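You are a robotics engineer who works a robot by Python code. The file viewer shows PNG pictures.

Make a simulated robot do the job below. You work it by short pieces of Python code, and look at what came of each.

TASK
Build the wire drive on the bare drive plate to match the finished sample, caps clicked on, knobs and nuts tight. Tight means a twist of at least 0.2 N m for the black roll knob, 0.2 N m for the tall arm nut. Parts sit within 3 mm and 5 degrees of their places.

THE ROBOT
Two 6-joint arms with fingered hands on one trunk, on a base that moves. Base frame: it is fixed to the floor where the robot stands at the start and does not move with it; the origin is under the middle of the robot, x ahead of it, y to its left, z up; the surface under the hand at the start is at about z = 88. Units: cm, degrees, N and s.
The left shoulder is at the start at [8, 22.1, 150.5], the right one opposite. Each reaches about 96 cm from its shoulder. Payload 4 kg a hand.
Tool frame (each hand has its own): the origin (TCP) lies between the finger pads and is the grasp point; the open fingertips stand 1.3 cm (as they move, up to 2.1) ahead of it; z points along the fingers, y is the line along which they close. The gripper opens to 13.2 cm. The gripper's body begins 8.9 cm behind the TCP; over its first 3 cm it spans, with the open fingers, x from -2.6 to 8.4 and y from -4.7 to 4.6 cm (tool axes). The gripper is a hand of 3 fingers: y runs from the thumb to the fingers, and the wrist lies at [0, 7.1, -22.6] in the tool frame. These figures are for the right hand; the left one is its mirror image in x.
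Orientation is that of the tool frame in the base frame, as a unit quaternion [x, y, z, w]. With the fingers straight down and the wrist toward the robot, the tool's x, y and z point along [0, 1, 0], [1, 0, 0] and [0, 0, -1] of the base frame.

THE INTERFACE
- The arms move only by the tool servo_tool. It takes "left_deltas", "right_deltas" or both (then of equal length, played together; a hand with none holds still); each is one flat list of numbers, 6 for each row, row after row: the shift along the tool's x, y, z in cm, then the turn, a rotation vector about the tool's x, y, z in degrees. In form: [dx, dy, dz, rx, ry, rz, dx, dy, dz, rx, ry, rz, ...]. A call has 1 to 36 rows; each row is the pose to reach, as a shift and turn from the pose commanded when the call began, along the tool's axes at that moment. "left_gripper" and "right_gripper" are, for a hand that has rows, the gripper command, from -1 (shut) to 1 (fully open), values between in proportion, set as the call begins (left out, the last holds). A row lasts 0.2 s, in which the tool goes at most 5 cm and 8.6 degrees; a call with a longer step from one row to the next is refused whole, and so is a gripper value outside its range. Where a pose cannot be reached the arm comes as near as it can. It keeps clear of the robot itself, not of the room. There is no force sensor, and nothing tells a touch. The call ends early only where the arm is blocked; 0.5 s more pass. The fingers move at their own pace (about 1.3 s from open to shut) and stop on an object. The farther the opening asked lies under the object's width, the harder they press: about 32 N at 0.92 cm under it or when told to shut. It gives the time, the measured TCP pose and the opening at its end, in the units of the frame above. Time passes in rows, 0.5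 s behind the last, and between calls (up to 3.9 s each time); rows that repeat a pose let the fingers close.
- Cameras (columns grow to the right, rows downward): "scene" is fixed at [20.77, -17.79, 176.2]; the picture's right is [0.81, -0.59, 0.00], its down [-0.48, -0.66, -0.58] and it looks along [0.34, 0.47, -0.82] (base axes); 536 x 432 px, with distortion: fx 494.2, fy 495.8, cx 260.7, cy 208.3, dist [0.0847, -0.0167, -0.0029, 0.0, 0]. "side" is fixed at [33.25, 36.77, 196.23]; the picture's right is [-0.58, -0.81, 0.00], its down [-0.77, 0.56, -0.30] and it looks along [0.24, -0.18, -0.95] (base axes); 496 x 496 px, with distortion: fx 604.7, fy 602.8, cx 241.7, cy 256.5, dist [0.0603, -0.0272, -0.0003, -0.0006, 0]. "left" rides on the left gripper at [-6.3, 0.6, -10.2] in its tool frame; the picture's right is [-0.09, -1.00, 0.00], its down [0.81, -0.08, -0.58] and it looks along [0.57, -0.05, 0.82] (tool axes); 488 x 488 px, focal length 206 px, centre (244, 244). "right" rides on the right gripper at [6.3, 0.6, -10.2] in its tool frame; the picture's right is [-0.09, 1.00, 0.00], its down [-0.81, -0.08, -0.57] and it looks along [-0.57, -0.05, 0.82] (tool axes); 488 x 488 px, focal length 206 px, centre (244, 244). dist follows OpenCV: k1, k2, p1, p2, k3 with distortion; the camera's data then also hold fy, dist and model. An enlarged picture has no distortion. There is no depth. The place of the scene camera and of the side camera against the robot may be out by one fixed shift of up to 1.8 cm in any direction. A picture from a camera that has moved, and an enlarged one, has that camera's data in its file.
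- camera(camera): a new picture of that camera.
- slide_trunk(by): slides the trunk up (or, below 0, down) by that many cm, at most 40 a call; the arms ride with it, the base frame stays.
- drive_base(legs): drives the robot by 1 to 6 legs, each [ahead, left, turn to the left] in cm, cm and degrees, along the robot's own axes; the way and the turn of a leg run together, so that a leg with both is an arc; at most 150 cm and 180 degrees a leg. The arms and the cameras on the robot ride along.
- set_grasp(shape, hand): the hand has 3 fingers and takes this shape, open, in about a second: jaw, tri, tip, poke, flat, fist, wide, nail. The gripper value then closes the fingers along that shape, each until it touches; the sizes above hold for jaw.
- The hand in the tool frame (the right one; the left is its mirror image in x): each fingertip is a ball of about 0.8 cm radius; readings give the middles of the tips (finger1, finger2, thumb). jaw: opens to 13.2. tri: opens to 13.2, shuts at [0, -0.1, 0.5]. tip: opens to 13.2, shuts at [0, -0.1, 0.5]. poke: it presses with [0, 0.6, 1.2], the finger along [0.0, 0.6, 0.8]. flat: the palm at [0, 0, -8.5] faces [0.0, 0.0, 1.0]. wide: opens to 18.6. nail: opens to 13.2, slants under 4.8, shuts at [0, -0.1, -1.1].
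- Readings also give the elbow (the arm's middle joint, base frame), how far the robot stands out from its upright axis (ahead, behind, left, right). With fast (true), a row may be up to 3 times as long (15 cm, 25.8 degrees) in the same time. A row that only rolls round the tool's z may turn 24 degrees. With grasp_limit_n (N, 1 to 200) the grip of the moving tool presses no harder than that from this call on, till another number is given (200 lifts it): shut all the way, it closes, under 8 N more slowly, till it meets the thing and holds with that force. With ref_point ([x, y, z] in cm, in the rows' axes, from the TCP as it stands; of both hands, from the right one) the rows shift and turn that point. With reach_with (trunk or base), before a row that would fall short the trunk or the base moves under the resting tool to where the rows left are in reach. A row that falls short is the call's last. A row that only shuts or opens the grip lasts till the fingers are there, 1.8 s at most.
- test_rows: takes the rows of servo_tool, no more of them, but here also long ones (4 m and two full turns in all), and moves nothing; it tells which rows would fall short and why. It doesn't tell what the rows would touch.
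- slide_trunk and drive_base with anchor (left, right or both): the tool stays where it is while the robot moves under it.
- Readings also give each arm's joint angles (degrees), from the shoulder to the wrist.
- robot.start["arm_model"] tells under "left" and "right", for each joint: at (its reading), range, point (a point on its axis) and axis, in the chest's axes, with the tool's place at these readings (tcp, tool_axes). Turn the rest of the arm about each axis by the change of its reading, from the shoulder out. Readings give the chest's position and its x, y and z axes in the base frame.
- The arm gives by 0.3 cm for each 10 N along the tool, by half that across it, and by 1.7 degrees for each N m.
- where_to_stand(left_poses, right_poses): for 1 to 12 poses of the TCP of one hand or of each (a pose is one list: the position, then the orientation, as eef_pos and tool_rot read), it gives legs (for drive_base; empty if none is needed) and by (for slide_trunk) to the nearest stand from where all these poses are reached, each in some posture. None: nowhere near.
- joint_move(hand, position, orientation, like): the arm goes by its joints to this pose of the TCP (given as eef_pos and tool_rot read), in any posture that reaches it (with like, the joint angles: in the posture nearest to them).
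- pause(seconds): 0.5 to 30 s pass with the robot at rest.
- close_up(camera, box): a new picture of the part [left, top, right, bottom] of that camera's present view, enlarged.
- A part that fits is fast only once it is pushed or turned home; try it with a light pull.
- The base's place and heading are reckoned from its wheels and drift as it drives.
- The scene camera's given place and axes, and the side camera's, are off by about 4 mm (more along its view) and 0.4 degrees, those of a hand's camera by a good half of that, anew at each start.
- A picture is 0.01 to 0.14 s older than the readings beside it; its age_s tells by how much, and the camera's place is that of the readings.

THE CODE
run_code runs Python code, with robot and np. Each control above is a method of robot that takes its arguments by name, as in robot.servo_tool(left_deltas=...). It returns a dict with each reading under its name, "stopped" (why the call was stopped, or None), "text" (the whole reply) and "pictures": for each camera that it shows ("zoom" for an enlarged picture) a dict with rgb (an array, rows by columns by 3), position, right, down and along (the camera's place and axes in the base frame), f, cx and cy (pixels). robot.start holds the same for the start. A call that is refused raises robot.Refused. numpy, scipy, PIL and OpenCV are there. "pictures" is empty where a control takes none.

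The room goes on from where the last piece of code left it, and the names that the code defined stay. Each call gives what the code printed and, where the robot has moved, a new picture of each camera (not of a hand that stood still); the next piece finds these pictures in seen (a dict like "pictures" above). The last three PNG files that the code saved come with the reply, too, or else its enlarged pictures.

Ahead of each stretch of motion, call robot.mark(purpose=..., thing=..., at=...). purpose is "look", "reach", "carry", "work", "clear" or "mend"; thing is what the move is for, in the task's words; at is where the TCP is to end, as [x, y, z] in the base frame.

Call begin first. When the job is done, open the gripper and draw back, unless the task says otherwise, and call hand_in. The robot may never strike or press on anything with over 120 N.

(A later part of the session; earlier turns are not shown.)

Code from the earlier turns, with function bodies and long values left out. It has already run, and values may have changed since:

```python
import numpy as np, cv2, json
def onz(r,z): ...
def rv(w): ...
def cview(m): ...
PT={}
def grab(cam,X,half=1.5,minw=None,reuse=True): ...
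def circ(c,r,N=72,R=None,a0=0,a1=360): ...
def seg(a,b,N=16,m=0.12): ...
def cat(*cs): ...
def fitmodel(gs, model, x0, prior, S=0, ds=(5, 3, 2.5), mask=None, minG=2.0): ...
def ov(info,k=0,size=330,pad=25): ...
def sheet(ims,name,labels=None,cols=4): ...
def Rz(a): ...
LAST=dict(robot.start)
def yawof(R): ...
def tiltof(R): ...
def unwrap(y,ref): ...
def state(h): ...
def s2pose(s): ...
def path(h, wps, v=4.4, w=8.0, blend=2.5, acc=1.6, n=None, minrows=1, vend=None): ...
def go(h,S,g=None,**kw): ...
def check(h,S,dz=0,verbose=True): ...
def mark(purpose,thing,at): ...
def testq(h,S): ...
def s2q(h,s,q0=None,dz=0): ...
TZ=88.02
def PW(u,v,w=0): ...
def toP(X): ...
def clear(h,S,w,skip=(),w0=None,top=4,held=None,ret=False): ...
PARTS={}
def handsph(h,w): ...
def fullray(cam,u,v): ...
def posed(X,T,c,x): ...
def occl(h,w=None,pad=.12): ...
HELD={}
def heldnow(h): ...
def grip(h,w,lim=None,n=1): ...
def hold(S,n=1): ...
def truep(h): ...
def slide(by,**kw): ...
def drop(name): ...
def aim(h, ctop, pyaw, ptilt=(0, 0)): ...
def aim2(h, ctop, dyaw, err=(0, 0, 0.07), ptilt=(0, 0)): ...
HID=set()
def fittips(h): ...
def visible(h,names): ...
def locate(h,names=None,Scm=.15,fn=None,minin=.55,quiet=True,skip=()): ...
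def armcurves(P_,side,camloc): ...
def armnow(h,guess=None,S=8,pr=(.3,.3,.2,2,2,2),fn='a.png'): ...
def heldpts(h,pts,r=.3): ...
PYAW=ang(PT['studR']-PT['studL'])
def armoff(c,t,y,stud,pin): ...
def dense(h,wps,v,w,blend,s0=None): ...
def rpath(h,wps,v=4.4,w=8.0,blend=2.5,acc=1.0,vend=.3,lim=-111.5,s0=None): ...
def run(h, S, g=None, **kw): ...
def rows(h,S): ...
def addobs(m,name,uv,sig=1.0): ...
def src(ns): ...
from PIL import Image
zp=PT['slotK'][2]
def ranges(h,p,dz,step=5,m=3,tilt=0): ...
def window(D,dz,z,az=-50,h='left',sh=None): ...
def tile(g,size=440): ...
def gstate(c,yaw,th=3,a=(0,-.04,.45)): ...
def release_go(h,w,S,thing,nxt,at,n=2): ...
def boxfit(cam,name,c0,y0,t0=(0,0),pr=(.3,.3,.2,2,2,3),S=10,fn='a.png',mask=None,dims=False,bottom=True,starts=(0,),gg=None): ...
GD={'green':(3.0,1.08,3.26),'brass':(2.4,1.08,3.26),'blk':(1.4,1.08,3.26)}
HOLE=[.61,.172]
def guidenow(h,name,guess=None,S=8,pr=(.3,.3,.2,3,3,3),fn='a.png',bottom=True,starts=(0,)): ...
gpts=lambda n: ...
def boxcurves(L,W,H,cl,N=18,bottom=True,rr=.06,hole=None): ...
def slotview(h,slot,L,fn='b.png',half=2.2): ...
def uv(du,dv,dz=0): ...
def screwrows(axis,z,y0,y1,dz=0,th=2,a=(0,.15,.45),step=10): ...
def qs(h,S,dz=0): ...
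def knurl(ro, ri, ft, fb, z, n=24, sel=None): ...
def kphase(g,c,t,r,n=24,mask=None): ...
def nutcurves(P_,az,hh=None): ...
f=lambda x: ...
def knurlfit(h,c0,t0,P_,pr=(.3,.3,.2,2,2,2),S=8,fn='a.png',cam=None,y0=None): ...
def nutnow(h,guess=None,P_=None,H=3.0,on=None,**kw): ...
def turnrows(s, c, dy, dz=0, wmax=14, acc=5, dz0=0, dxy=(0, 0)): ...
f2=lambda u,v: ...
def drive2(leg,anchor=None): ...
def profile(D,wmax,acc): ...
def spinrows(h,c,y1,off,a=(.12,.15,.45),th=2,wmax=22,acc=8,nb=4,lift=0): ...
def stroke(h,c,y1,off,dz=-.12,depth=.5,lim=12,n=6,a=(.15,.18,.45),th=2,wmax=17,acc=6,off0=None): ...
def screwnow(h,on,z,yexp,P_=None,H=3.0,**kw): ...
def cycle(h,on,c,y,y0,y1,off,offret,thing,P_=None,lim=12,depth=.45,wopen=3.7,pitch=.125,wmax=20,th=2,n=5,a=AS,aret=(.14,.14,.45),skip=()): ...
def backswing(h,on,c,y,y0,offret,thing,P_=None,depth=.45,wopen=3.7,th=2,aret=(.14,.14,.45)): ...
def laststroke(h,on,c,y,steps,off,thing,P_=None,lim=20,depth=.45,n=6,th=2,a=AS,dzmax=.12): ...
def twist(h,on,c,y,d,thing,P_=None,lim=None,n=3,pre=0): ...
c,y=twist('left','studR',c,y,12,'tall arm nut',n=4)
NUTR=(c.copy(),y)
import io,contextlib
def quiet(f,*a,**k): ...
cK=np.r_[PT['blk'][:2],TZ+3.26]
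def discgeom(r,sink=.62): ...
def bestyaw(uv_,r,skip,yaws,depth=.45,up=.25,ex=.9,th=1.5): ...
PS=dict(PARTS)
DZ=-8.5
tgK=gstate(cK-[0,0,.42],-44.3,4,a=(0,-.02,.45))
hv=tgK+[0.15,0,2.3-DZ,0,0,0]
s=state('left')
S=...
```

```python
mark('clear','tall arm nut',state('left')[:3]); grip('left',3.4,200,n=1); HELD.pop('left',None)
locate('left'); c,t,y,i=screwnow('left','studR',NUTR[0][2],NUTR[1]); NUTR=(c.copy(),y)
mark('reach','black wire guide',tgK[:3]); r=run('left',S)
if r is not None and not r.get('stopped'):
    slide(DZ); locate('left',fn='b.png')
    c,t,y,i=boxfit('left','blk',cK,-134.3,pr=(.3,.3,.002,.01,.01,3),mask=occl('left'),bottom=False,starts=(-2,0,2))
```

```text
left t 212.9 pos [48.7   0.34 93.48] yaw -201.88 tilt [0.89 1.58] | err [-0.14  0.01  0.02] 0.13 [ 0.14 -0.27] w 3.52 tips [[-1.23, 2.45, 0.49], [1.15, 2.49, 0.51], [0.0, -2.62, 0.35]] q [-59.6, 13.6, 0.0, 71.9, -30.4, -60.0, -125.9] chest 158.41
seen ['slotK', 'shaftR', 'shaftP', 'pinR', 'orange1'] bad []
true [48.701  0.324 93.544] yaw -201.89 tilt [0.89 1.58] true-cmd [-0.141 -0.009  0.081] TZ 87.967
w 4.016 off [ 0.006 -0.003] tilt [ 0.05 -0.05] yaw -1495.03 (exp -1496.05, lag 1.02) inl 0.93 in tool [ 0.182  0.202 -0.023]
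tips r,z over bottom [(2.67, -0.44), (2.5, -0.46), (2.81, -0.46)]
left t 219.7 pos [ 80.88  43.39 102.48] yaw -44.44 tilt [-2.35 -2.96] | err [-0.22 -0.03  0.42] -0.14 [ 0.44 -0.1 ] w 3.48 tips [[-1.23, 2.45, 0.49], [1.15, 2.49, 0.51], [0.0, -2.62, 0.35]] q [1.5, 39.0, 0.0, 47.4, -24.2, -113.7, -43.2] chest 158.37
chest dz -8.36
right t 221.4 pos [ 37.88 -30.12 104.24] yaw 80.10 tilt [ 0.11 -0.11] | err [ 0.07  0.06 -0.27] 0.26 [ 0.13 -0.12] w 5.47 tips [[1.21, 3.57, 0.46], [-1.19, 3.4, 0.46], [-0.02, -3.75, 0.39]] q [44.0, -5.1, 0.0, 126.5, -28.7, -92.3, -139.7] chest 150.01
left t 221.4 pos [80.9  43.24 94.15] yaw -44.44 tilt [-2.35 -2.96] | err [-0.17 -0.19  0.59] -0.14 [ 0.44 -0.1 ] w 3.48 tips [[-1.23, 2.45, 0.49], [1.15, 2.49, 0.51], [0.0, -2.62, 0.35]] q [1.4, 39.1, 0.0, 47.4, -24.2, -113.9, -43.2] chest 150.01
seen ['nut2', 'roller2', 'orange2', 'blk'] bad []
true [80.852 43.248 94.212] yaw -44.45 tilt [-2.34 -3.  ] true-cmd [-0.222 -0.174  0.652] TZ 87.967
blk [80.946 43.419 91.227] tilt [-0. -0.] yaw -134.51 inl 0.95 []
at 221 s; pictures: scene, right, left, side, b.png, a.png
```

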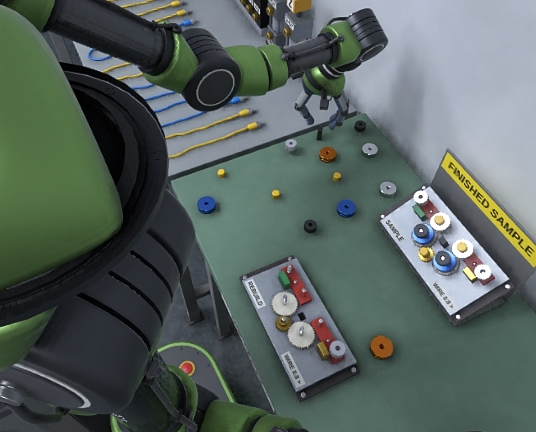

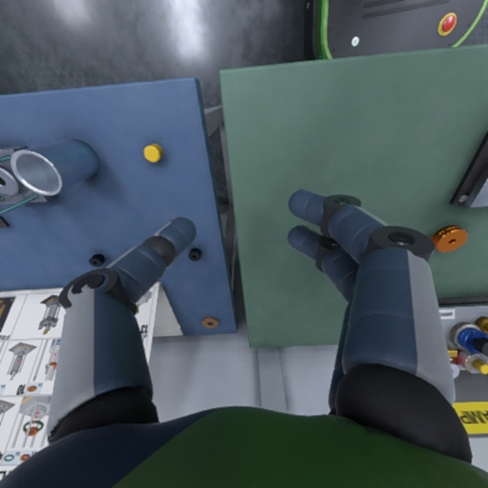

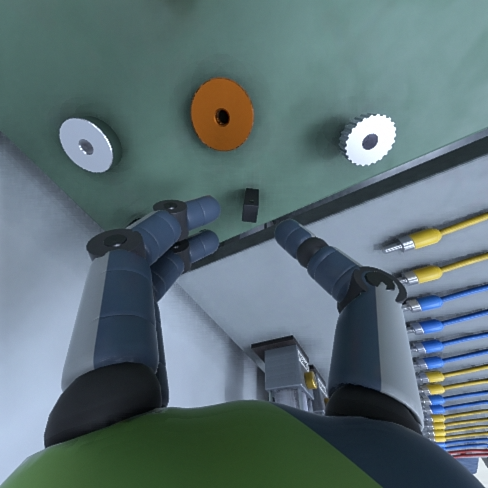

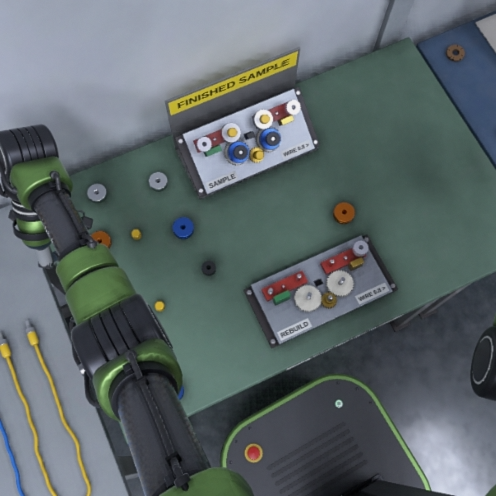

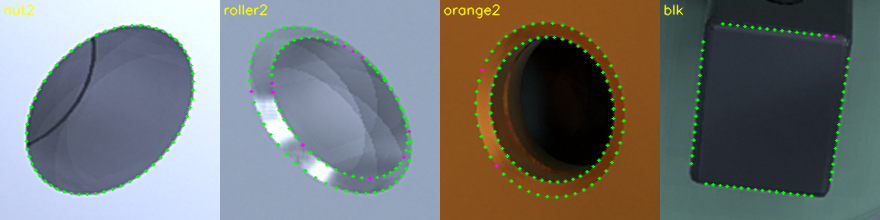

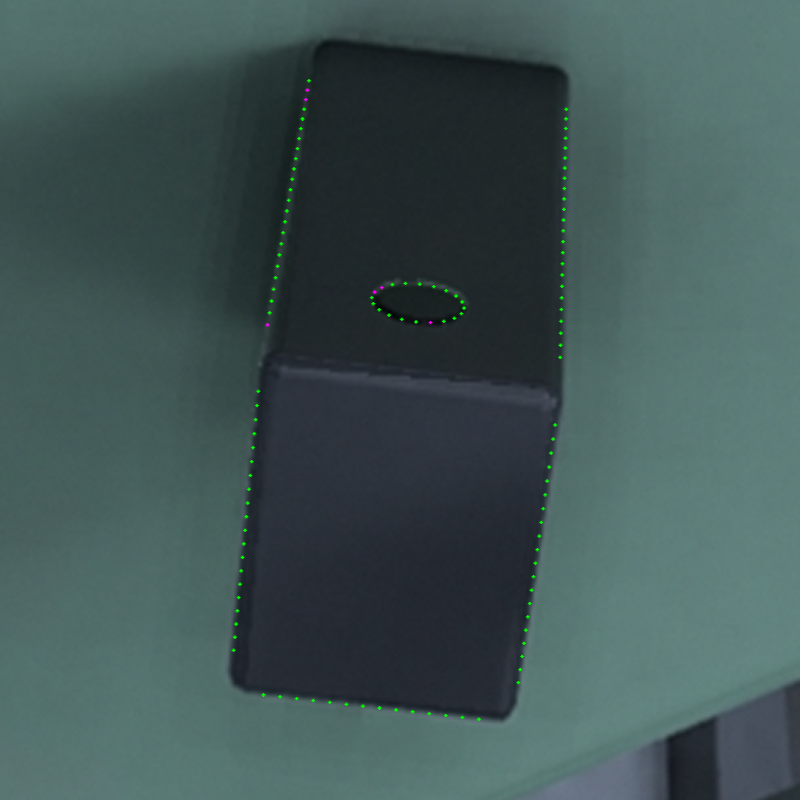

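```python
cK=c.copy(); YK=y+90; AK=(0.0,.08,.45)
tgK=gstate(cK-[0,0,.45],YK,4,a=AK); p,R=truep('left'); s=state('left')
t1=tgK.copy(); t1[:3]-=np.array([-.22,-.17,.45]); t1[3]+=.1
S=path('left',[np.r_[t1[:2],s[2]-.7,t1[3:]],t1],v=.8,acc=.4,vend=.15,blend=.3); print(S.round(2)); check('left',S)
go('left',hold(S),2.5); p,R=locate('left')
c,t,y,i=boxfit('left','blk',cK,YK-90,pr=(.3,.3,.002,.01,.01,3),mask=occl('left'),bottom=False); print('tips level in tool',(R.T@(c-[0,0,.45]-p)).round(3))
```

```text
[[ 81.08  43.52  93.29 -44.34  -2.8   -2.86]
 [ 81.09  43.66  92.7  -44.4   -2.8   -2.85]
 [ 81.09  43.67  92.06 -44.41  -2.8   -2.85]
 [ 81.09  43.67  91.55 -44.41  -2.8   -2.85]
 [ 81.09  43.67  91.17 -44.41  -2.8   -2.85]
 [ 81.09  43.67  90.9  -44.41  -2.8   -2.85]
 [ 81.09  43.67  90.77 -44.41  -2.8   -2.85]]
rows 7 ikerr 0.01 margin 5.1 qmin [   2.   42.    0.   31.  -23. -110.  -42.] qmax [   2.   45.    0.   40.  -23. -103.  -39.] qend [   2.   45.    0.   31.  -23. -103.  -39.]
left t 223.2 pos [80.97 43.54 91.18] yaw -44.44 tilt [-2.35 -2.96] | err [-0.11 -0.13  0.41] -0.04 [ 0.46 -0.11] w 2.49 tips [[-1.2, 2.08, 0.68], [1.22, 2.1, 0.53], [-0.06, -2.19, 0.4]] q [1.6, 40.9, 0.0, 39.2, -23.3, -107.9, -40.6] chest 150.01
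seen ['nut2', 'roller2', 'orange2', 'blk'] bad []
true [80.869 43.493 91.343] yaw -44.42 tilt [-2.32 -2.98] true-cmd [-0.21  -0.173  0.556] TZ 87.964
blk [80.966 43.428 91.227] tilt [-0. -0.] yaw -134.50 inl 0.86 []
tips level in tool [0.017 0.077 0.572]
at 223 s; pictures: scene, left, side, a.png
```

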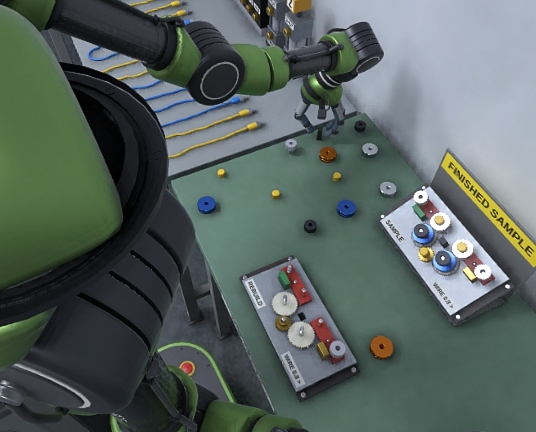

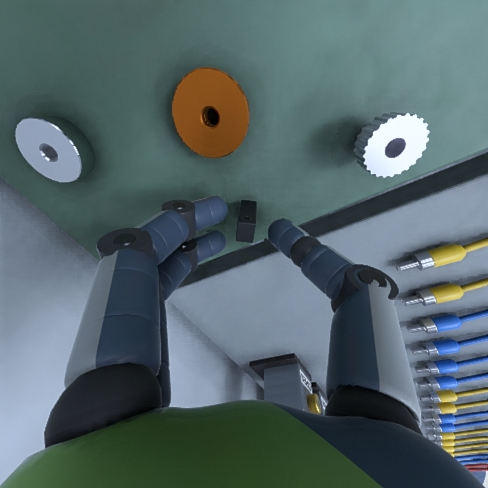

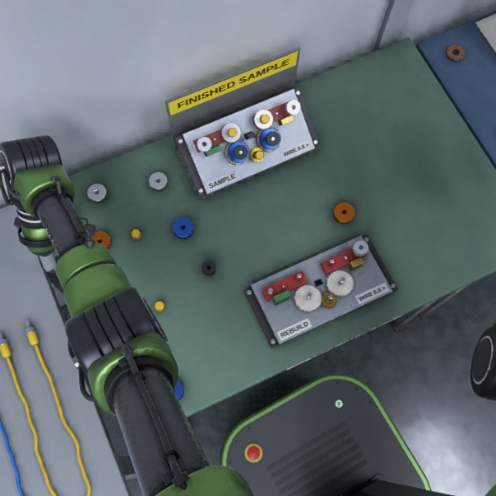

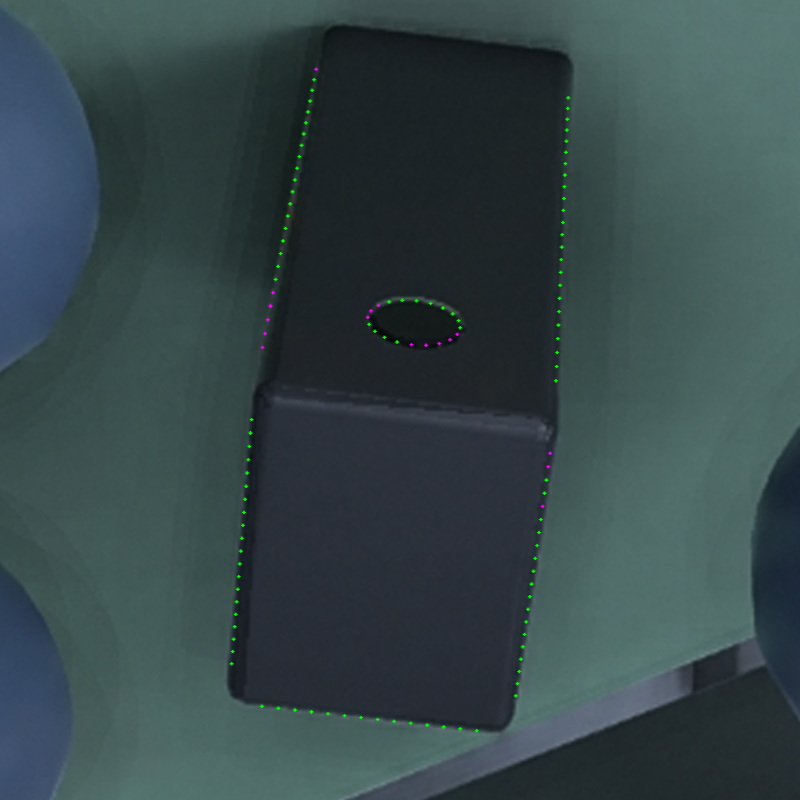

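```python
t1=state('left'); t1[2]-=.16
go('left',np.array([t1]*8),0,grasp_limit_n=7); drop('blk'); locate('left')
c,t,y,i=guidenow('left','blk',(cK,np.zeros(2),YK-90),pr=(.3,.3,.02,4,4,8),bottom=False,starts=(-8,-4,0,4,8))
```

```text
left t 224.8 pos [80.95 43.5  91.12] yaw -44.44 tilt [-2.33 -2.97] | err [-0.13 -0.17  0.49] -0.04 [ 0.46 -0.11] w 0.38 tips [[-1.12, 1.02, 0.64], [1.26, 0.69, 0.34], [0.0, -1.16, 0.41]] q [1.6, 41.2, 0.0, 38.4, -23.3, -107.5, -40.4] chest 150.01
seen ['nut2', 'roller2', 'orange2'] bad []
true [80.924 43.49  91.196] yaw -44.44 tilt [-2.28 -3.01] true-cmd [-0.154 -0.176  0.564] TZ 87.963
blk [80.996 43.335 91.208] tilt [ 2.63 -0.45] yaw -151.62 inl 0.62 []
 in tool [-0.06   0.16  -0.003] rel [  -1.3     7.84 -162.57] bottom [81.021 43.484 87.952] plate uvw [-39.6    26.885  -1.601] tips [[0.76, 1.19, -0.53], [-1.42, 0.15, -0.33], [0.33, -1.23, -0.53]]
at 225 s; pictures: scene, left, side, a.png
```

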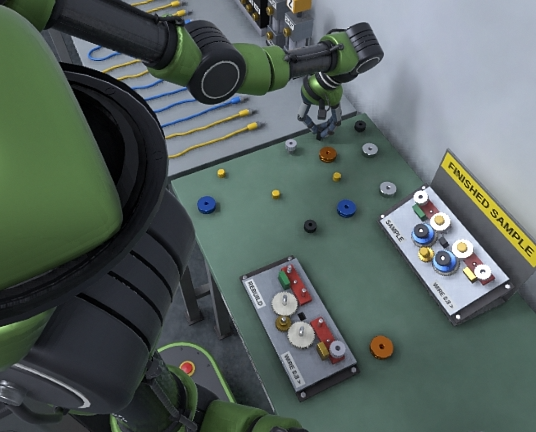

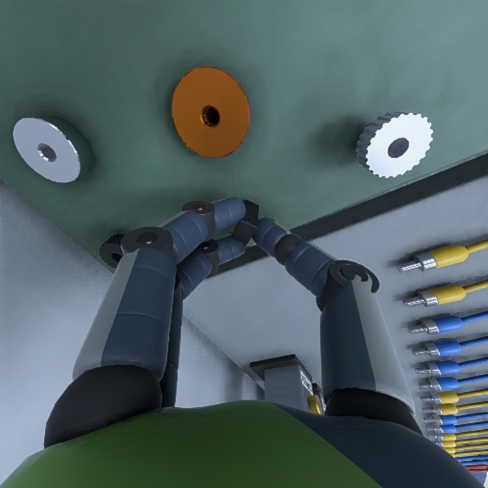

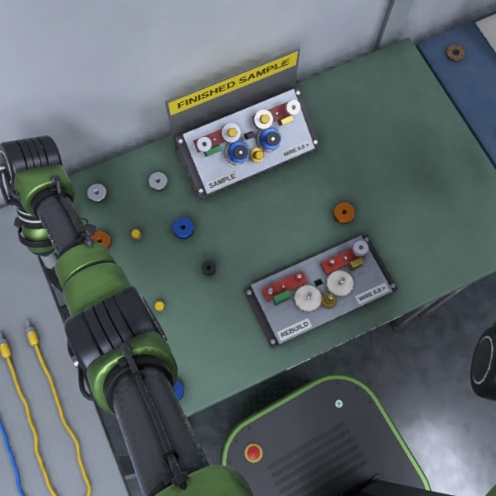

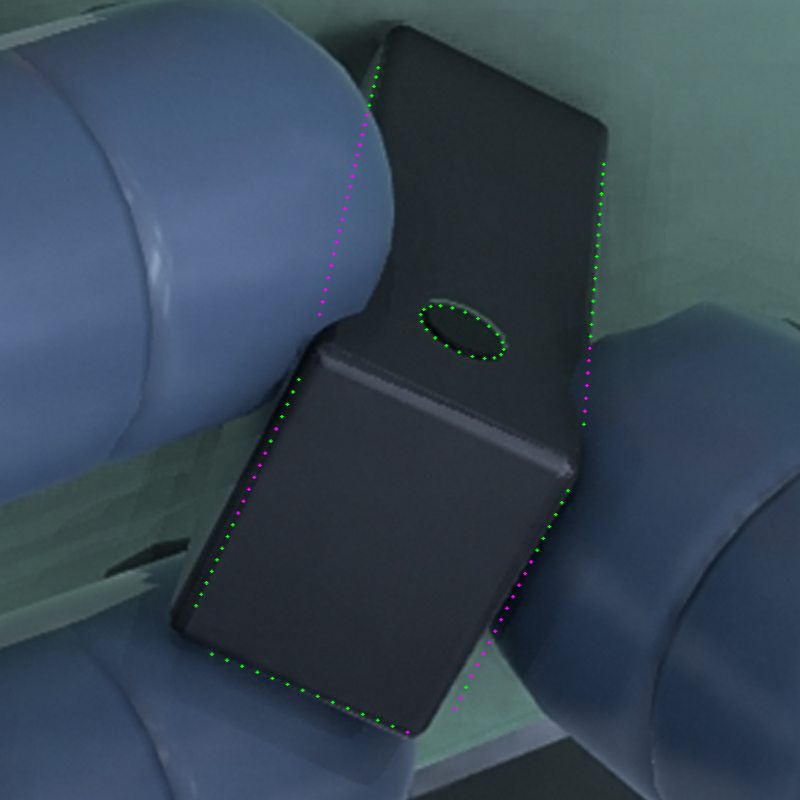

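```python
def boxcurves2(L,W,H,cl,bottom=True,rr=.06):
    hx=np.array([L/2,W/2,H/2]); c0=np.array([0,0,-H/2]); q=cl-c0; out=[]; NN=[18,16,22]; hv=hx+.4
    for ax in range(3):
        i,j=[k for k in range(3) if k!=ax]
        for si in(-1,1):
            for sj in(-1,1):
                vi=si*q[i]>hv[i]; vj=sj*q[j]>hv[j]
                if not(vi or vj) or (vi and vj): continue
                if not bottom and ax!=2 and sj<0: continue
                e=np.array([si*(hx[i]-rr),sj*(hx[j]-rr)]); d=np.array([q[i],q[j]])-e; d/=np.linalg.norm(d); n=np.array([-d[1],d[0]]); n*=np.sign(n@[si,sj])
                a=np.zeros(3); a[[i,j]]=e+rr*n; b=a.copy(); a[ax]=-hx[ax]; b[ax]=hx[ax]; out.append(seg(a+c0,b+c0,N=NN[ax]))
    if abs(q[0])>2.5: out.append(circ([np.sign(q[0])*L/2,0,-HOLE[0]],HOLE[1],16,R=rv(np.array([0,np.pi/2,0]))))
    return cat(*out)
def blknow(h,guess=None,pr=(.3,.3,.2,4,4,5),starts=(0,),cams=None,S=8,bottom=True):
    c0,t0,y0=heldnow(h) if guess is None else guess; L,W,H=GD['blk']; best=None
    gg=grab(h,c0-[0,0,1.4],2.4,reuse=False); cl=Rz(-y0)@(cview(gg)['position']-c0); X,T_=boxcurves2(L,W,H,cl,bottom)
    for dy in starts:
        x,info=fitmodel([gg],lambda x:posed(X,T_,c0,x),[0,0,0,t0[0],t0[1],y0+dy],pr,S,(10,6,4,3,2,2),mask=occl(h,pad=.02),minG=1.0)
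        if best is None or info['inl']>best[1]['inl']: best=(x,info)
    x,info=best; c=c0+x[:3]; t=x[3:5]; y=x[5]; sheet([ov(info,0,800)],'a.png')
    p,R=truep(h); Rp=rv(np.radians(np.r_[t,0]))@Rz(y); HELD[h]=(R.T@(c-p),R.T@Rp); b=c+Rp@[0,0,-3.26]
    print('top',c.round(3),'tilt',t.round(2),'yaw %.2f'%y,'inl %.2f'%info['inl'],'in tool',HELD[h][0].round(3),'axis in tool',(R.T@Rp[:,2]).round(3),'relyaw %.1f'%((y-yawof(R)+180)%360-180),'bottom uvw',toP(b).round(3))
    print(' tips',[(Rp.T@(p+R@np.array(a)-c)).round(2).tolist() for a in LAST[h+'_fingertips']]); return c,t,y,info
c,t,y,i=blknow('left',(np.r_[81.02,43.33,TZ+3.28],np.array([1.5,0]),-155),pr=(.3,.3,.02,4,4,5),starts=(-3,0,3))
Image.fromarray(tile(grab('scene',c-[0,0,1.2],3,reuse=False),700)).save('b.png')
```

```text
top [80.995 43.288 91.263] tilt [ 2.29 -0.17] yaw -155.07 inl 0.71 in tool [-0.094  0.196 -0.055] axis in tool [-0.022  0.091 -0.996] relyaw -110.6 bottom uvw [-39.532  26.881  -1.547]
 tips [[0.66, 1.19, -0.59], [-1.45, 0.02, -0.38], [0.39, -1.25, -0.59]]
at 225 s; pictures: a.png, b.png
```

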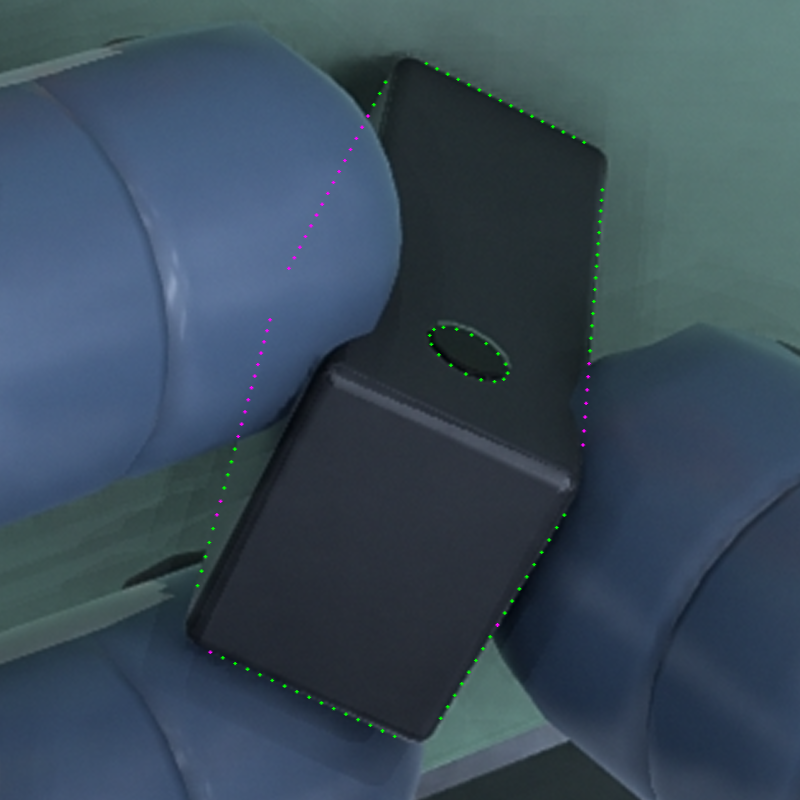

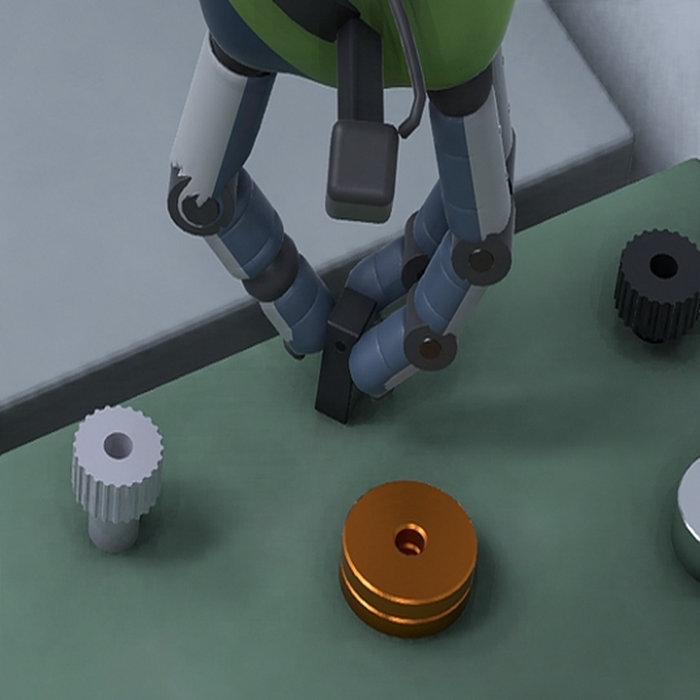

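```python
PYK=PYAW-180
t1=aim2('left',PW(0,1.2,3.26+1.3),PYK-y+2,err=(-.15,-.1,.45)); print(t1.round(2)); s=state('left')
kp=[[sx*.4,sy*.24,z] for sx in(-1,1) for sy in(-1,1) for z in(-2.96,-2,-1)]
e1=np.r_[PW(0,9,0)[:2],t1[2]+.9,t1[3]+10,t1[4:]]
S=rpath('left',[np.r_[s[:2],s[2]+2.2,s[3:]],np.r_[77,36,s[2]+3.0,-72,s[4:]*.7],np.r_[67,19,s[2]+3.6,-125,(s[4:]+t1[4:])/2],e1,np.r_[t1[:2],t1[2]+.6,t1[3:]],t1],acc=.7,v=3.6,blend=2.0,lim=-112)
print(len(S)); print(S.round(1)); check('left',S); r=clear('left',S+[-.15,-.1,.45,0,0,0],.4,held=heldpts('left',kp),top=7); testq('left',S)
```

```text
[  48.7     9.47   93.59 -168.15    0.18    5.38]
25
[[  81.1   43.7   91.2  -44.4   -2.8   -2.9]
 [  81.    43.6   92.4  -44.7   -2.8   -2.9]
 [  80.4   42.5   93.   -48.7   -2.7   -2.7]
 [  79.6   40.9   93.1  -54.5   -2.5   -2.6]
 [  78.5   38.8   93.3  -61.8   -2.3   -2.3]
 [  77.3   36.6   93.6  -69.8   -2.    -2.1]
 [  75.9   34.1   93.7  -77.8   -1.9   -1.7]
 [  74.4   31.6   93.8  -85.8   -1.8   -1.2]
 [  72.9   29.    93.9  -93.8   -1.7   -0.7]
 [  71.4   26.5   94.  -101.7   -1.6   -0.2]
 [  69.9   23.9   94.1 -109.7   -1.5    0.3]
 [  68.4   21.3   94.1 -117.7   -1.4    0.8]
 [  66.7   18.8   94.2 -125.7   -1.2    1.4]
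 [  64.3   16.2   94.3 -133.3   -0.9    2.3]
 [  62.    13.9   94.3 -140.2   -0.6    3.1]
 [  59.9   11.8   94.4 -146.5   -0.3    3.9]
 [  58.    10.    94.4 -152.1   -0.1    4.6]
 [  56.2    8.5   94.5 -157.1    0.1    5.2]
 [  54.1    8.3   94.4 -160.7    0.2    5.4]
 [  52.4    8.7   94.3 -163.1    0.2    5.4]
 [  51.     9.    94.3 -165.     0.2    5.4]
 [  49.9    9.2   94.2 -166.6    0.2    5.4]
 [  49.     9.4   94.2 -167.7    0.2    5.4]
 [  48.7    9.5   93.9 -168.2    0.2    5.4]
 [  48.7    9.5   93.6 -168.2    0.2    5.4]]
rows 25 ikerr 0.00 margin 4.5 qmin [ -55.    6.    0.   32.  -39. -110. -111.] qmax [  2.  44.   0.  96. -23. -92. -40.] qend [ -55.    6.    0.   96.  -33.  -92. -111.]
clear [(0.44, 'table', (0, 62)), (0.79, 'shaftR', (24, 11)), (0.8, 'gear1', (24, 62)), (0.83, 'gear2', (24, 56)), (1.15, 'orange2', (3, 62)), (1.18, 'arm2', (20, 14)), (1.3, 'plate', (24, 53))]
every row is in reach
at 225 s; pictures: scene, side
```

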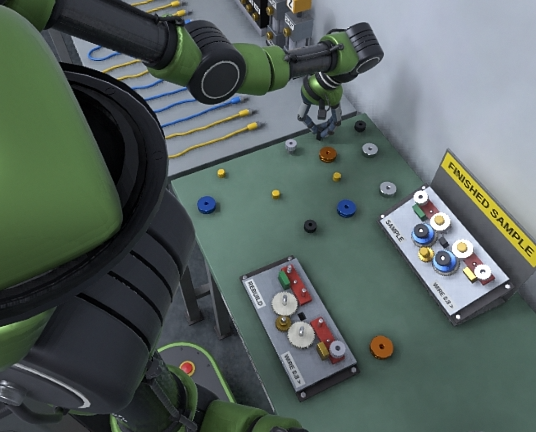

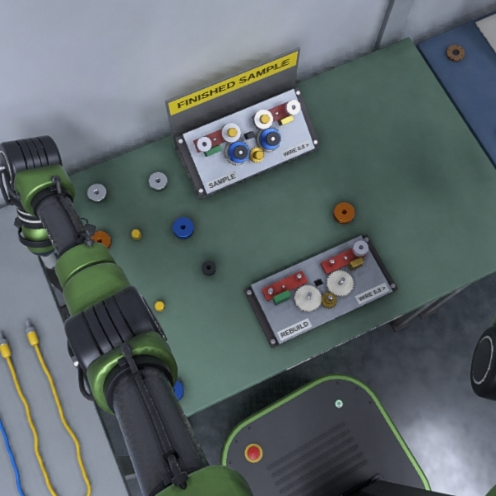

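```python
mark('carry','black wire guide',np.r_[t1[:2],zp+2.5]); HID.add('slotK')
run('left',hold(S)); locate('left'); c,t,y,i=blknow('left',starts=(-6,-3,0))
```

```text
left t 230.6 pos [48.35  9.25 93.95] yaw -168.24 tilt [0.55 5.19] | err [-0.35 -0.22  0.37] -0.09 [ 0.37 -0.19] w 0.43 tips [[-1.21, 0.97, 0.52], [1.18, 0.72, 0.58], [0.03, -1.14, 0.2]] q [-56.0, 6.3, 0.0, 96.8, -34.1, -93.3, -110.8] chest 149.99
seen ['shaftL', 'shaftP', 'studL', 'pinL', 'pinR', 'orange1'] bad []
true [48.284  9.309 93.95 ] yaw -168.20 tilt [0.54 5.22] true-cmd [-0.412 -0.161  0.362] TZ 87.962
top [48.021  9.362 94.096] tilt [ 1.54 -1.39] yaw 77.96 inl 0.70 in tool [-0.109  0.258 -0.121] axis in tool [-0.006  0.116 -0.993] relyaw -113.8 bottom uvw [0.018 0.953 1.286]
 tips [[0.7, 1.16, -0.55], [-1.39, -0.02, -0.65], [0.42, -1.29, -0.48]]
at 231 s; pictures: scene, left, side, a.png
```

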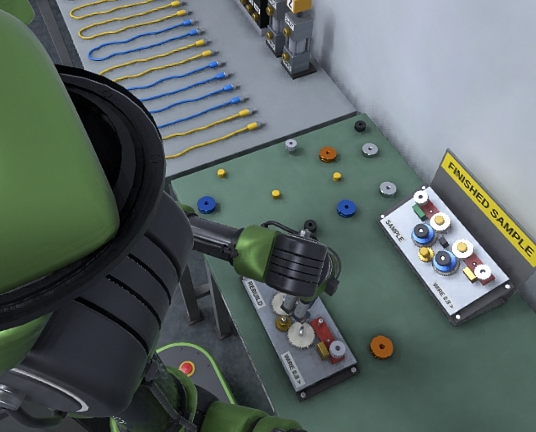

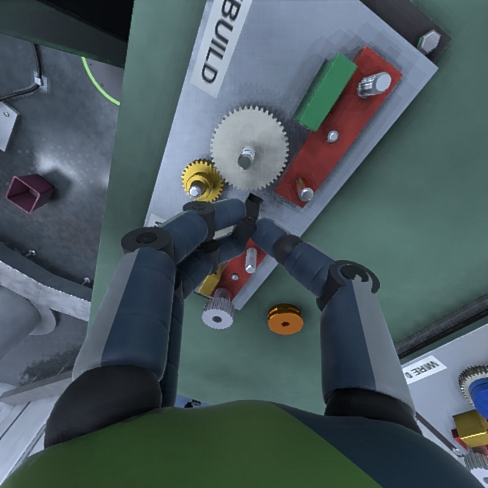

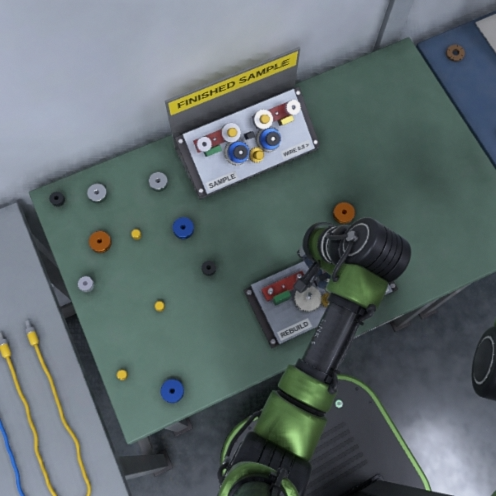

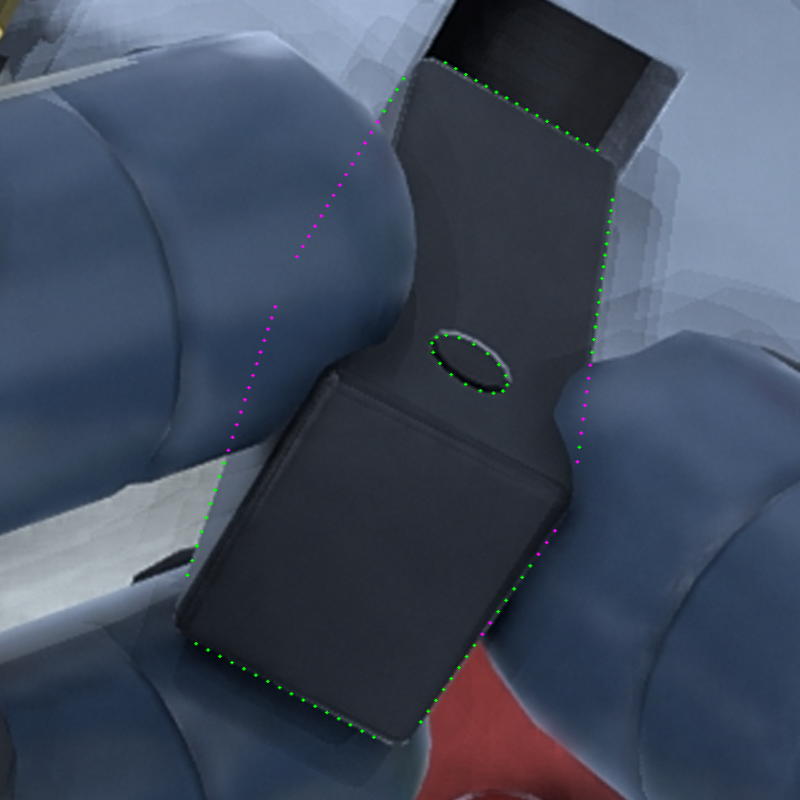

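```python
t1=aim('left',PW(0,1.2,3.26+.25),PYAW+180+.5,ptilt=(.3,-.3)); s=state('left'); print(s.round(3),t1.round(3))
S=path('left',[np.r_[t1[:2],s[2]-.35,t1[3:]],t1],v=.5,acc=.3,vend=.12,blend=.2); print(S.round(2)); off=np.r_[truep('left')[0]-s[:3],0,0,0]; clear('left',S+off,.4)
go('left',hold(S)); locate('left'); c,t,y,i=blknow('left',starts=(-1,0)); slotview('left',0,1.48,half=1.6)
```

```text
[  48.696    9.47    93.588 -168.146    0.181    5.373] [  49.02     9.534   92.551 -166.505   -1.253    6.42 ]
[[  48.84    9.5    93.44 -167.43   -0.45    5.83]
 [  49.01    9.53   93.14 -166.55   -1.21    6.39]
 [  49.02    9.53   92.86 -166.5    -1.25    6.42]
 [  49.02    9.53   92.66 -166.5    -1.25    6.42]
 [  49.02    9.53   92.55 -166.5    -1.25    6.42]]
clear [(0.19, 'shaftR', (4, 9)), (1.0, 'shaftP', (4, 25)), (1.1, 'arm1', (4, 40)), (1.15, 'gear2', (4, 14))]
left t 232.1 pos [48.67  9.44 92.73] yaw -166.60 tilt [-0.87  6.26] | err [-0.35 -0.1   0.17] -0.10 [ 0.38 -0.16] w 0.51 tips [[-1.19, 0.9, 0.56], [1.18, 0.72, 0.58], [0.03, -1.14, 0.2]] q [-54.6, 6.0, 0.0, 95.6, -32.6, -91.8, -109.2] chest 149.99
seen ['shaftL', 'shaftP', 'studL', 'pinL', 'pinR', 'orange1'] bad []
true [48.669  9.526 92.867] yaw -166.61 tilt [-0.83  6.24] true-cmd [-0.354 -0.009  0.312] TZ 87.962
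top [48.458  9.569 93.025] tilt [1.11 1.3 ] yaw 79.28 inl 0.70 in tool [-0.092  0.212 -0.135] axis in tool [ 0.013  0.092 -0.996] relyaw -114.1 bottom uvw [-0.213  1.197  0.214]
 tips [[0.69, 1.13, -0.64], [-1.4, -0.0, -0.65], [0.42, -1.25, -0.46]]
at 232 s; pictures: scene, left, side, a.png, b.png
```

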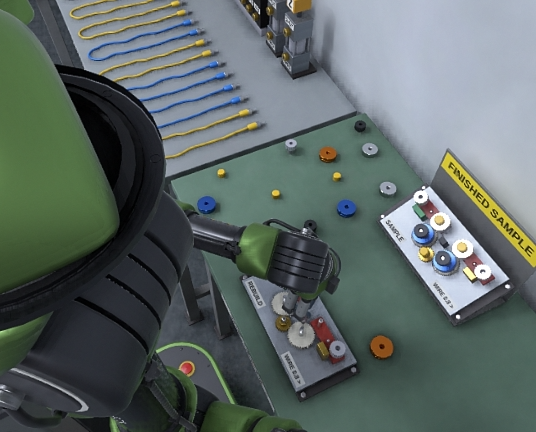

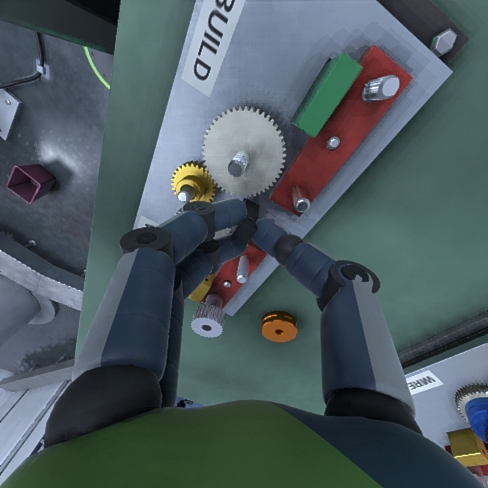

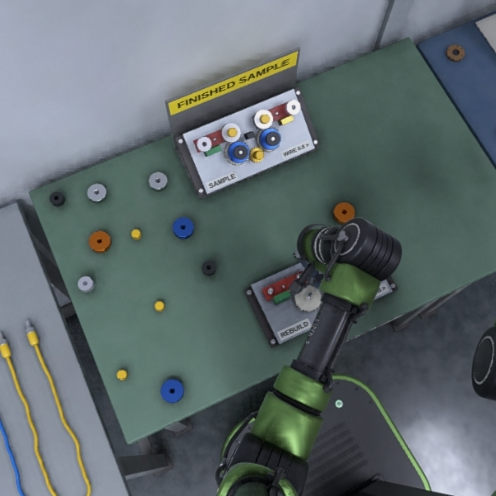

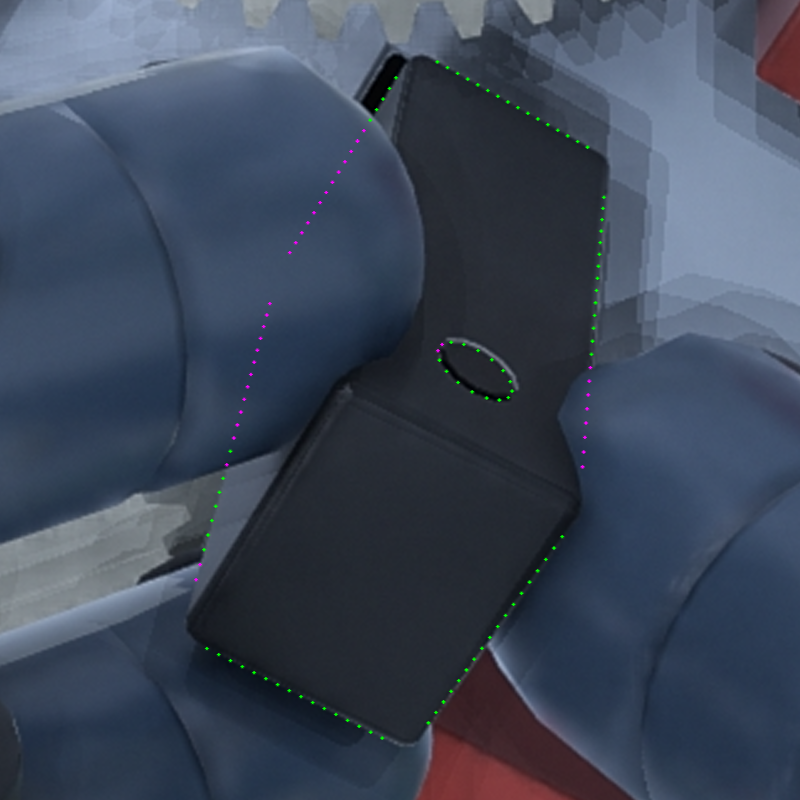

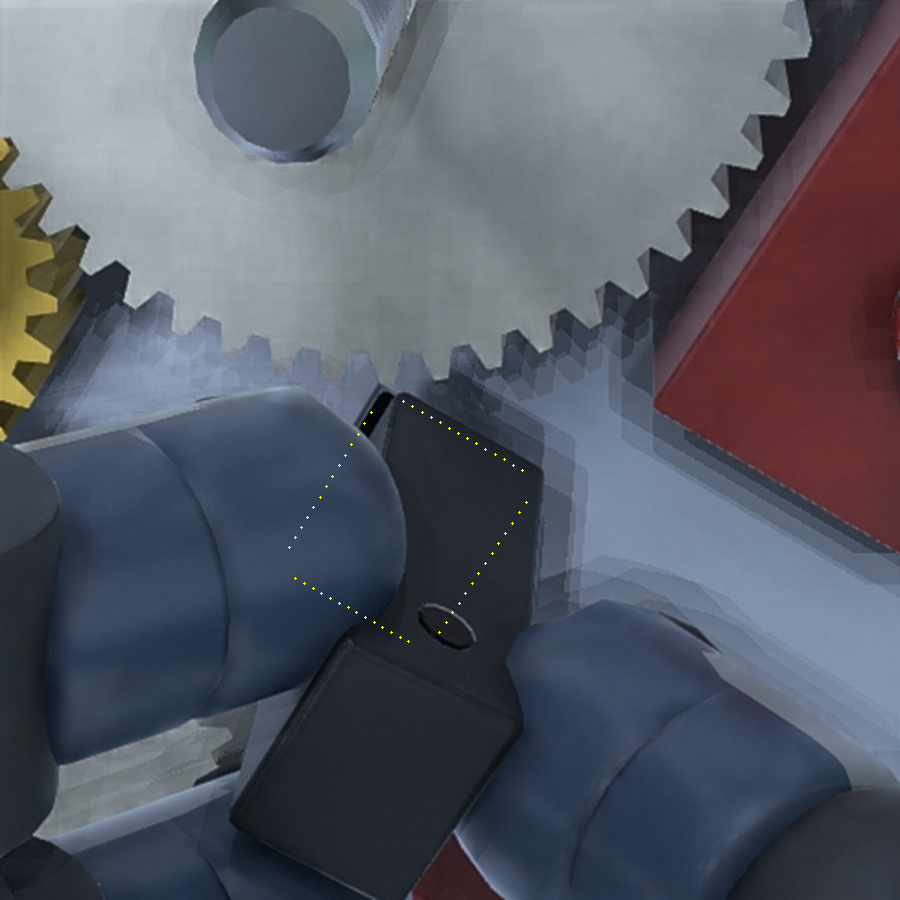

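```python
ims=[tile(grab(c_,PW(2,-.3,3.5),3.2,reuse=False),600) for c_ in('scene','side')]; sheet(ims,'a.png')
p,R=truep('left'); s=state('left'); st=np.r_[p,unwrap(yawof(R),s[3]),tiltof(R)]
H_=handsph('left',.45); print(H_[:15].round(2)); print([np.r_[toP(p+R@a[:3]),a[3]].round(2).tolist() for a in H_[5:15]])
def blkpose(du,dv,w,dyaw,lean,leanv=0):
    # true TCP state that puts the guide's bottom at (du,1.2+dv,w), leaning toward -u by lean, toward +v by leanv
    a,B=HELD['left']; Rl=rv(np.radians(Rz(PYAW)@np.array([-leanv,-lean,0]))); Rp=Rl@Rz(PYAW+180+dyaw); Rt=Rp@B.T; top=PW(du,1.2+dv,w)+Rp@[0,0,3.26]
    return np.r_[top-Rt@a,unwrap(yawof(Rt),s[3]),tiltof(Rt)]
print('now',clear('left',[st],.45,ret=True)[:3])
for w_ in(-.2,-.45):
  for dy,le,lv in((0,0,0),(-3,0,0),(-3,3,0),(-3,5,0),(-3,3,3),(-2,5,3)):
    print(w_,dy,le,lv,clear('left',[blkpose(0,0,w_,dy,le,lv)],.45,ret=True)[:3],clear('left',[blkpose(0,0,w_,dy,le,lv)],1.1,ret=True)[:1])
```

```text
[[ 1.2   3.55 -8.49  1.15]
 [ 1.2   3.81 -7.48  1.15]
 [ 1.2   4.06 -6.47  1.15]
 [ 1.2   4.31 -5.46  1.15]
 [ 1.2   4.57 -4.44  1.15]
 [ 1.2   4.19 -3.76  1.1 ]
 [ 1.2   3.81 -3.08  1.05]
 [ 1.2   3.43 -2.4   1.  ]
 [ 1.2   3.06 -1.72  0.95]
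 [ 1.2   2.68 -1.04  0.9 ]
 [ 1.2   2.35 -0.74  0.88]
 [ 1.2   2.02 -0.43  0.86]
 [ 1.2   1.69 -0.12  0.84]
 [ 1.2   1.36  0.19  0.82]
 [ 1.2   1.03  0.5   0.8 ]]
[[2.51, -1.42, 7.5, 1.1], [2.38, -1.14, 6.78, 1.05], [2.25, -0.87, 6.07, 1.0], [2.12, -0.6, 5.35, 0.95], [1.99, -0.33, 4.63, 0.9], [1.87, -0.06, 4.29, 0.88], [1.74, 0.2, 3.95, 0.86], [1.62, 0.47, 3.6, 0.84], [1.49, 0.74, 3.26, 0.82], [1.37, 1.01, 2.92, 0.8]]
now [(0.27, 'shaftR', (0, 9)), (0.96, 'arm1', (0, 40)), (0.99, 'shaftP', (0, 25))]
-0.2 0 0 0 [(-0.05, 'shaftR', (0, 9)), (0.58, 'shaftP', (0, 25)), (0.7, 'gear1', (0, 29))] [(-0.17, 'shaftR', (0, 9))]
-0.2 -3 0 0 [(0.01, 'shaftR', (0, 9)), (0.61, 'shaftP', (0, 25)), (0.69, 'gear1', (0, 29))] [(-0.09, 'shaftR', (0, 9))]
-0.2 -3 3 0 [(0.25, 'shaftR', (0, 9)), (0.63, 'gear1', (0, 29)), (0.64, 'shaftP', (0, 24))] [(0.17, 'shaftR', (0, 9))]
-0.2 -3 5 0 [(0.42, 'shaftR', (0, 9)), (0.6, 'gear1', (0, 29)), (0.66, 'shaftP', (0, 24))] [(0.35, 'shaftR', (0, 9))]
-0.2 -3 3 3 [(0.34, 'shaftR', (0, 9)), (0.7, 'gear1', (0, 29)), (0.8, 'gear2', (0, 14))] [(0.24, 'shaftR', (0, 9))]
-0.2 -2 5 3 [(0.48, 'shaftR', (0, 9)), (0.66, 'gear1', (0, 29)), (0.86, 'gear2', (0, 14))] [(0.39, 'shaftR', (0, 9))]
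-0.45 0 0 0 [(-0.06, 'shaftR', (0, 9)), (0.41, 'shaftP', (0, 24)), (0.45, 'gear1', (0, 29))] [(-0.22, 'shaftR', (0, 9))]
-0.45 -3 0 0 [(-0.01, 'shaftR', (0, 9)), (0.42, 'shaftP', (0, 24)), (0.44, 'gear1', (0, 29))] [(-0.13, 'shaftR', (0, 9))]
-0.45 -3 3 0 [(0.22, 'shaftR', (0, 9)), (0.38, 'gear1', (0, 29)), (0.45, 'shaftP', (0, 24))] [(0.12, 'shaftR', (0, 9))]
-0.45 -3 5 0 [(0.35, 'gear1', (0, 29)), (0.38, 'shaftR', (0, 9)), (0.48, 'shaftP', (0, 24))] [(0.29, 'shaftR', (0, 9))]
-0.45 -3 3 3 [(0.29, 'shaftR', (0, 9)), (0.45, 'gear1', (0, 29)), (0.55, 'gear2', (0, 14))] [(0.16, 'shaftR', (0, 9))]
-0.45 -2 5 3 [(0.41, 'gear1', (0, 29)), (0.43, 'shaftR', (0, 9)), (0.62, 'gear2', (0, 14))] [(0.31, 'shaftR', (0, 9))]
at 232 s; pictures: a.png
```

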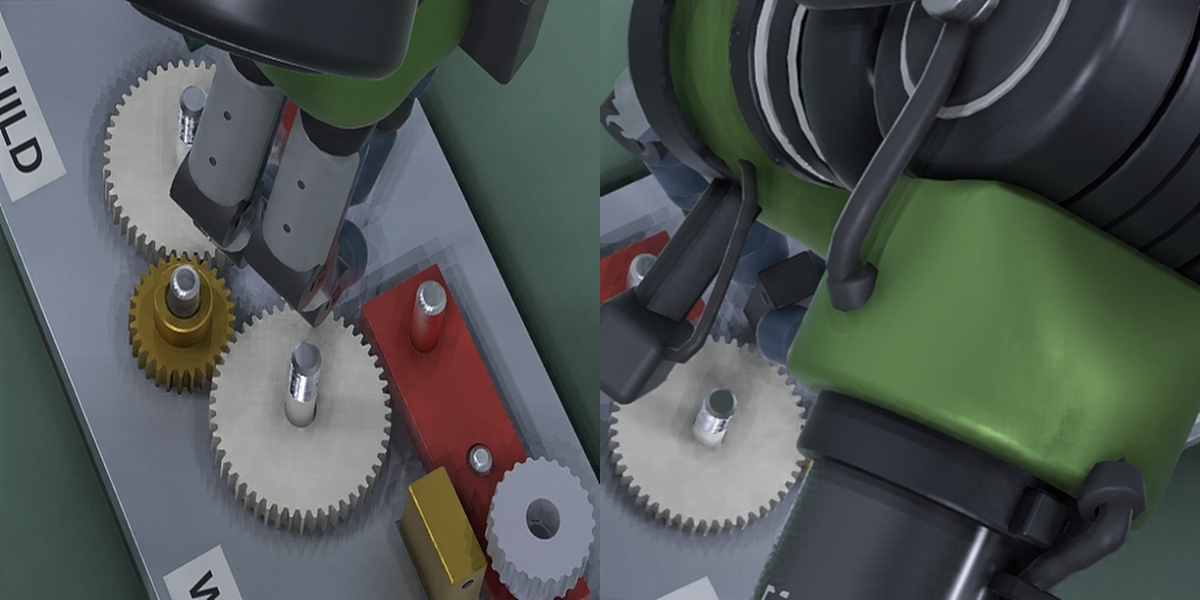

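```python
def tocmd(h,tt):
    p,R=truep(h); s=state(h); pc,Rc=s2pose(s); pt,Rt=s2pose(tt); Rn=Rt@R.T@Rc; return np.r_[pt+(pc-p),unwrap(yawof(Rn),s[3]),tiltof(Rn)]
t1=tocmd('left',blkpose(0.02,0,.2,-1,3.5,1)); s=state('left'); print(s.round(2),t1.round(2))
S=np.array([s+(t1-s)*f for f in(.3,.75,1)])
go('left',hold(S)); locate('left'); c,t,y,i=blknow('left',starts=(-1,0)); slotview('left',0,1.48,half=1.6)
```

```text
[  49.02    9.54   92.55 -166.51   -1.25    6.42] [  49.      9.54   92.54 -167.82   -5.5     6.82]
left t 233.2 pos [48.65  9.42 92.72] yaw -167.80 tilt [-5.11  6.79] | err [-0.35 -0.12  0.18] 0.02 [ 0.39 -0.02] w 0.51 tips [[-1.19, 0.9, 0.56], [1.18, 0.72, 0.58], [0.03, -1.14, 0.2]] q [-53.2, 3.6, 0.0, 98.4, -29.6, -88.2, -109.1] chest 149.99
seen ['shaftL', 'studL', 'pinL', 'pinR', 'orange1'] bad []
true [48.668  9.532 92.814] yaw -167.84 tilt [-5.09  6.75] true-cmd [-0.329 -0.008  0.275] TZ 87.964
top [48.46   9.591 92.973] tilt [-2.95  1.78] yaw 78.08 inl 0.69 in tool [-0.092  0.211 -0.138] axis in tool [ 0.018  0.092 -0.996] relyaw -114.1 bottom uvw [-0.004  1.212  0.165]
 tips [[0.68, 1.13, -0.65], [-1.41, -0.0, -0.64], [0.42, -1.25, -0.46]]
at 233 s; pictures: scene, left, side, a.png, b.png
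```

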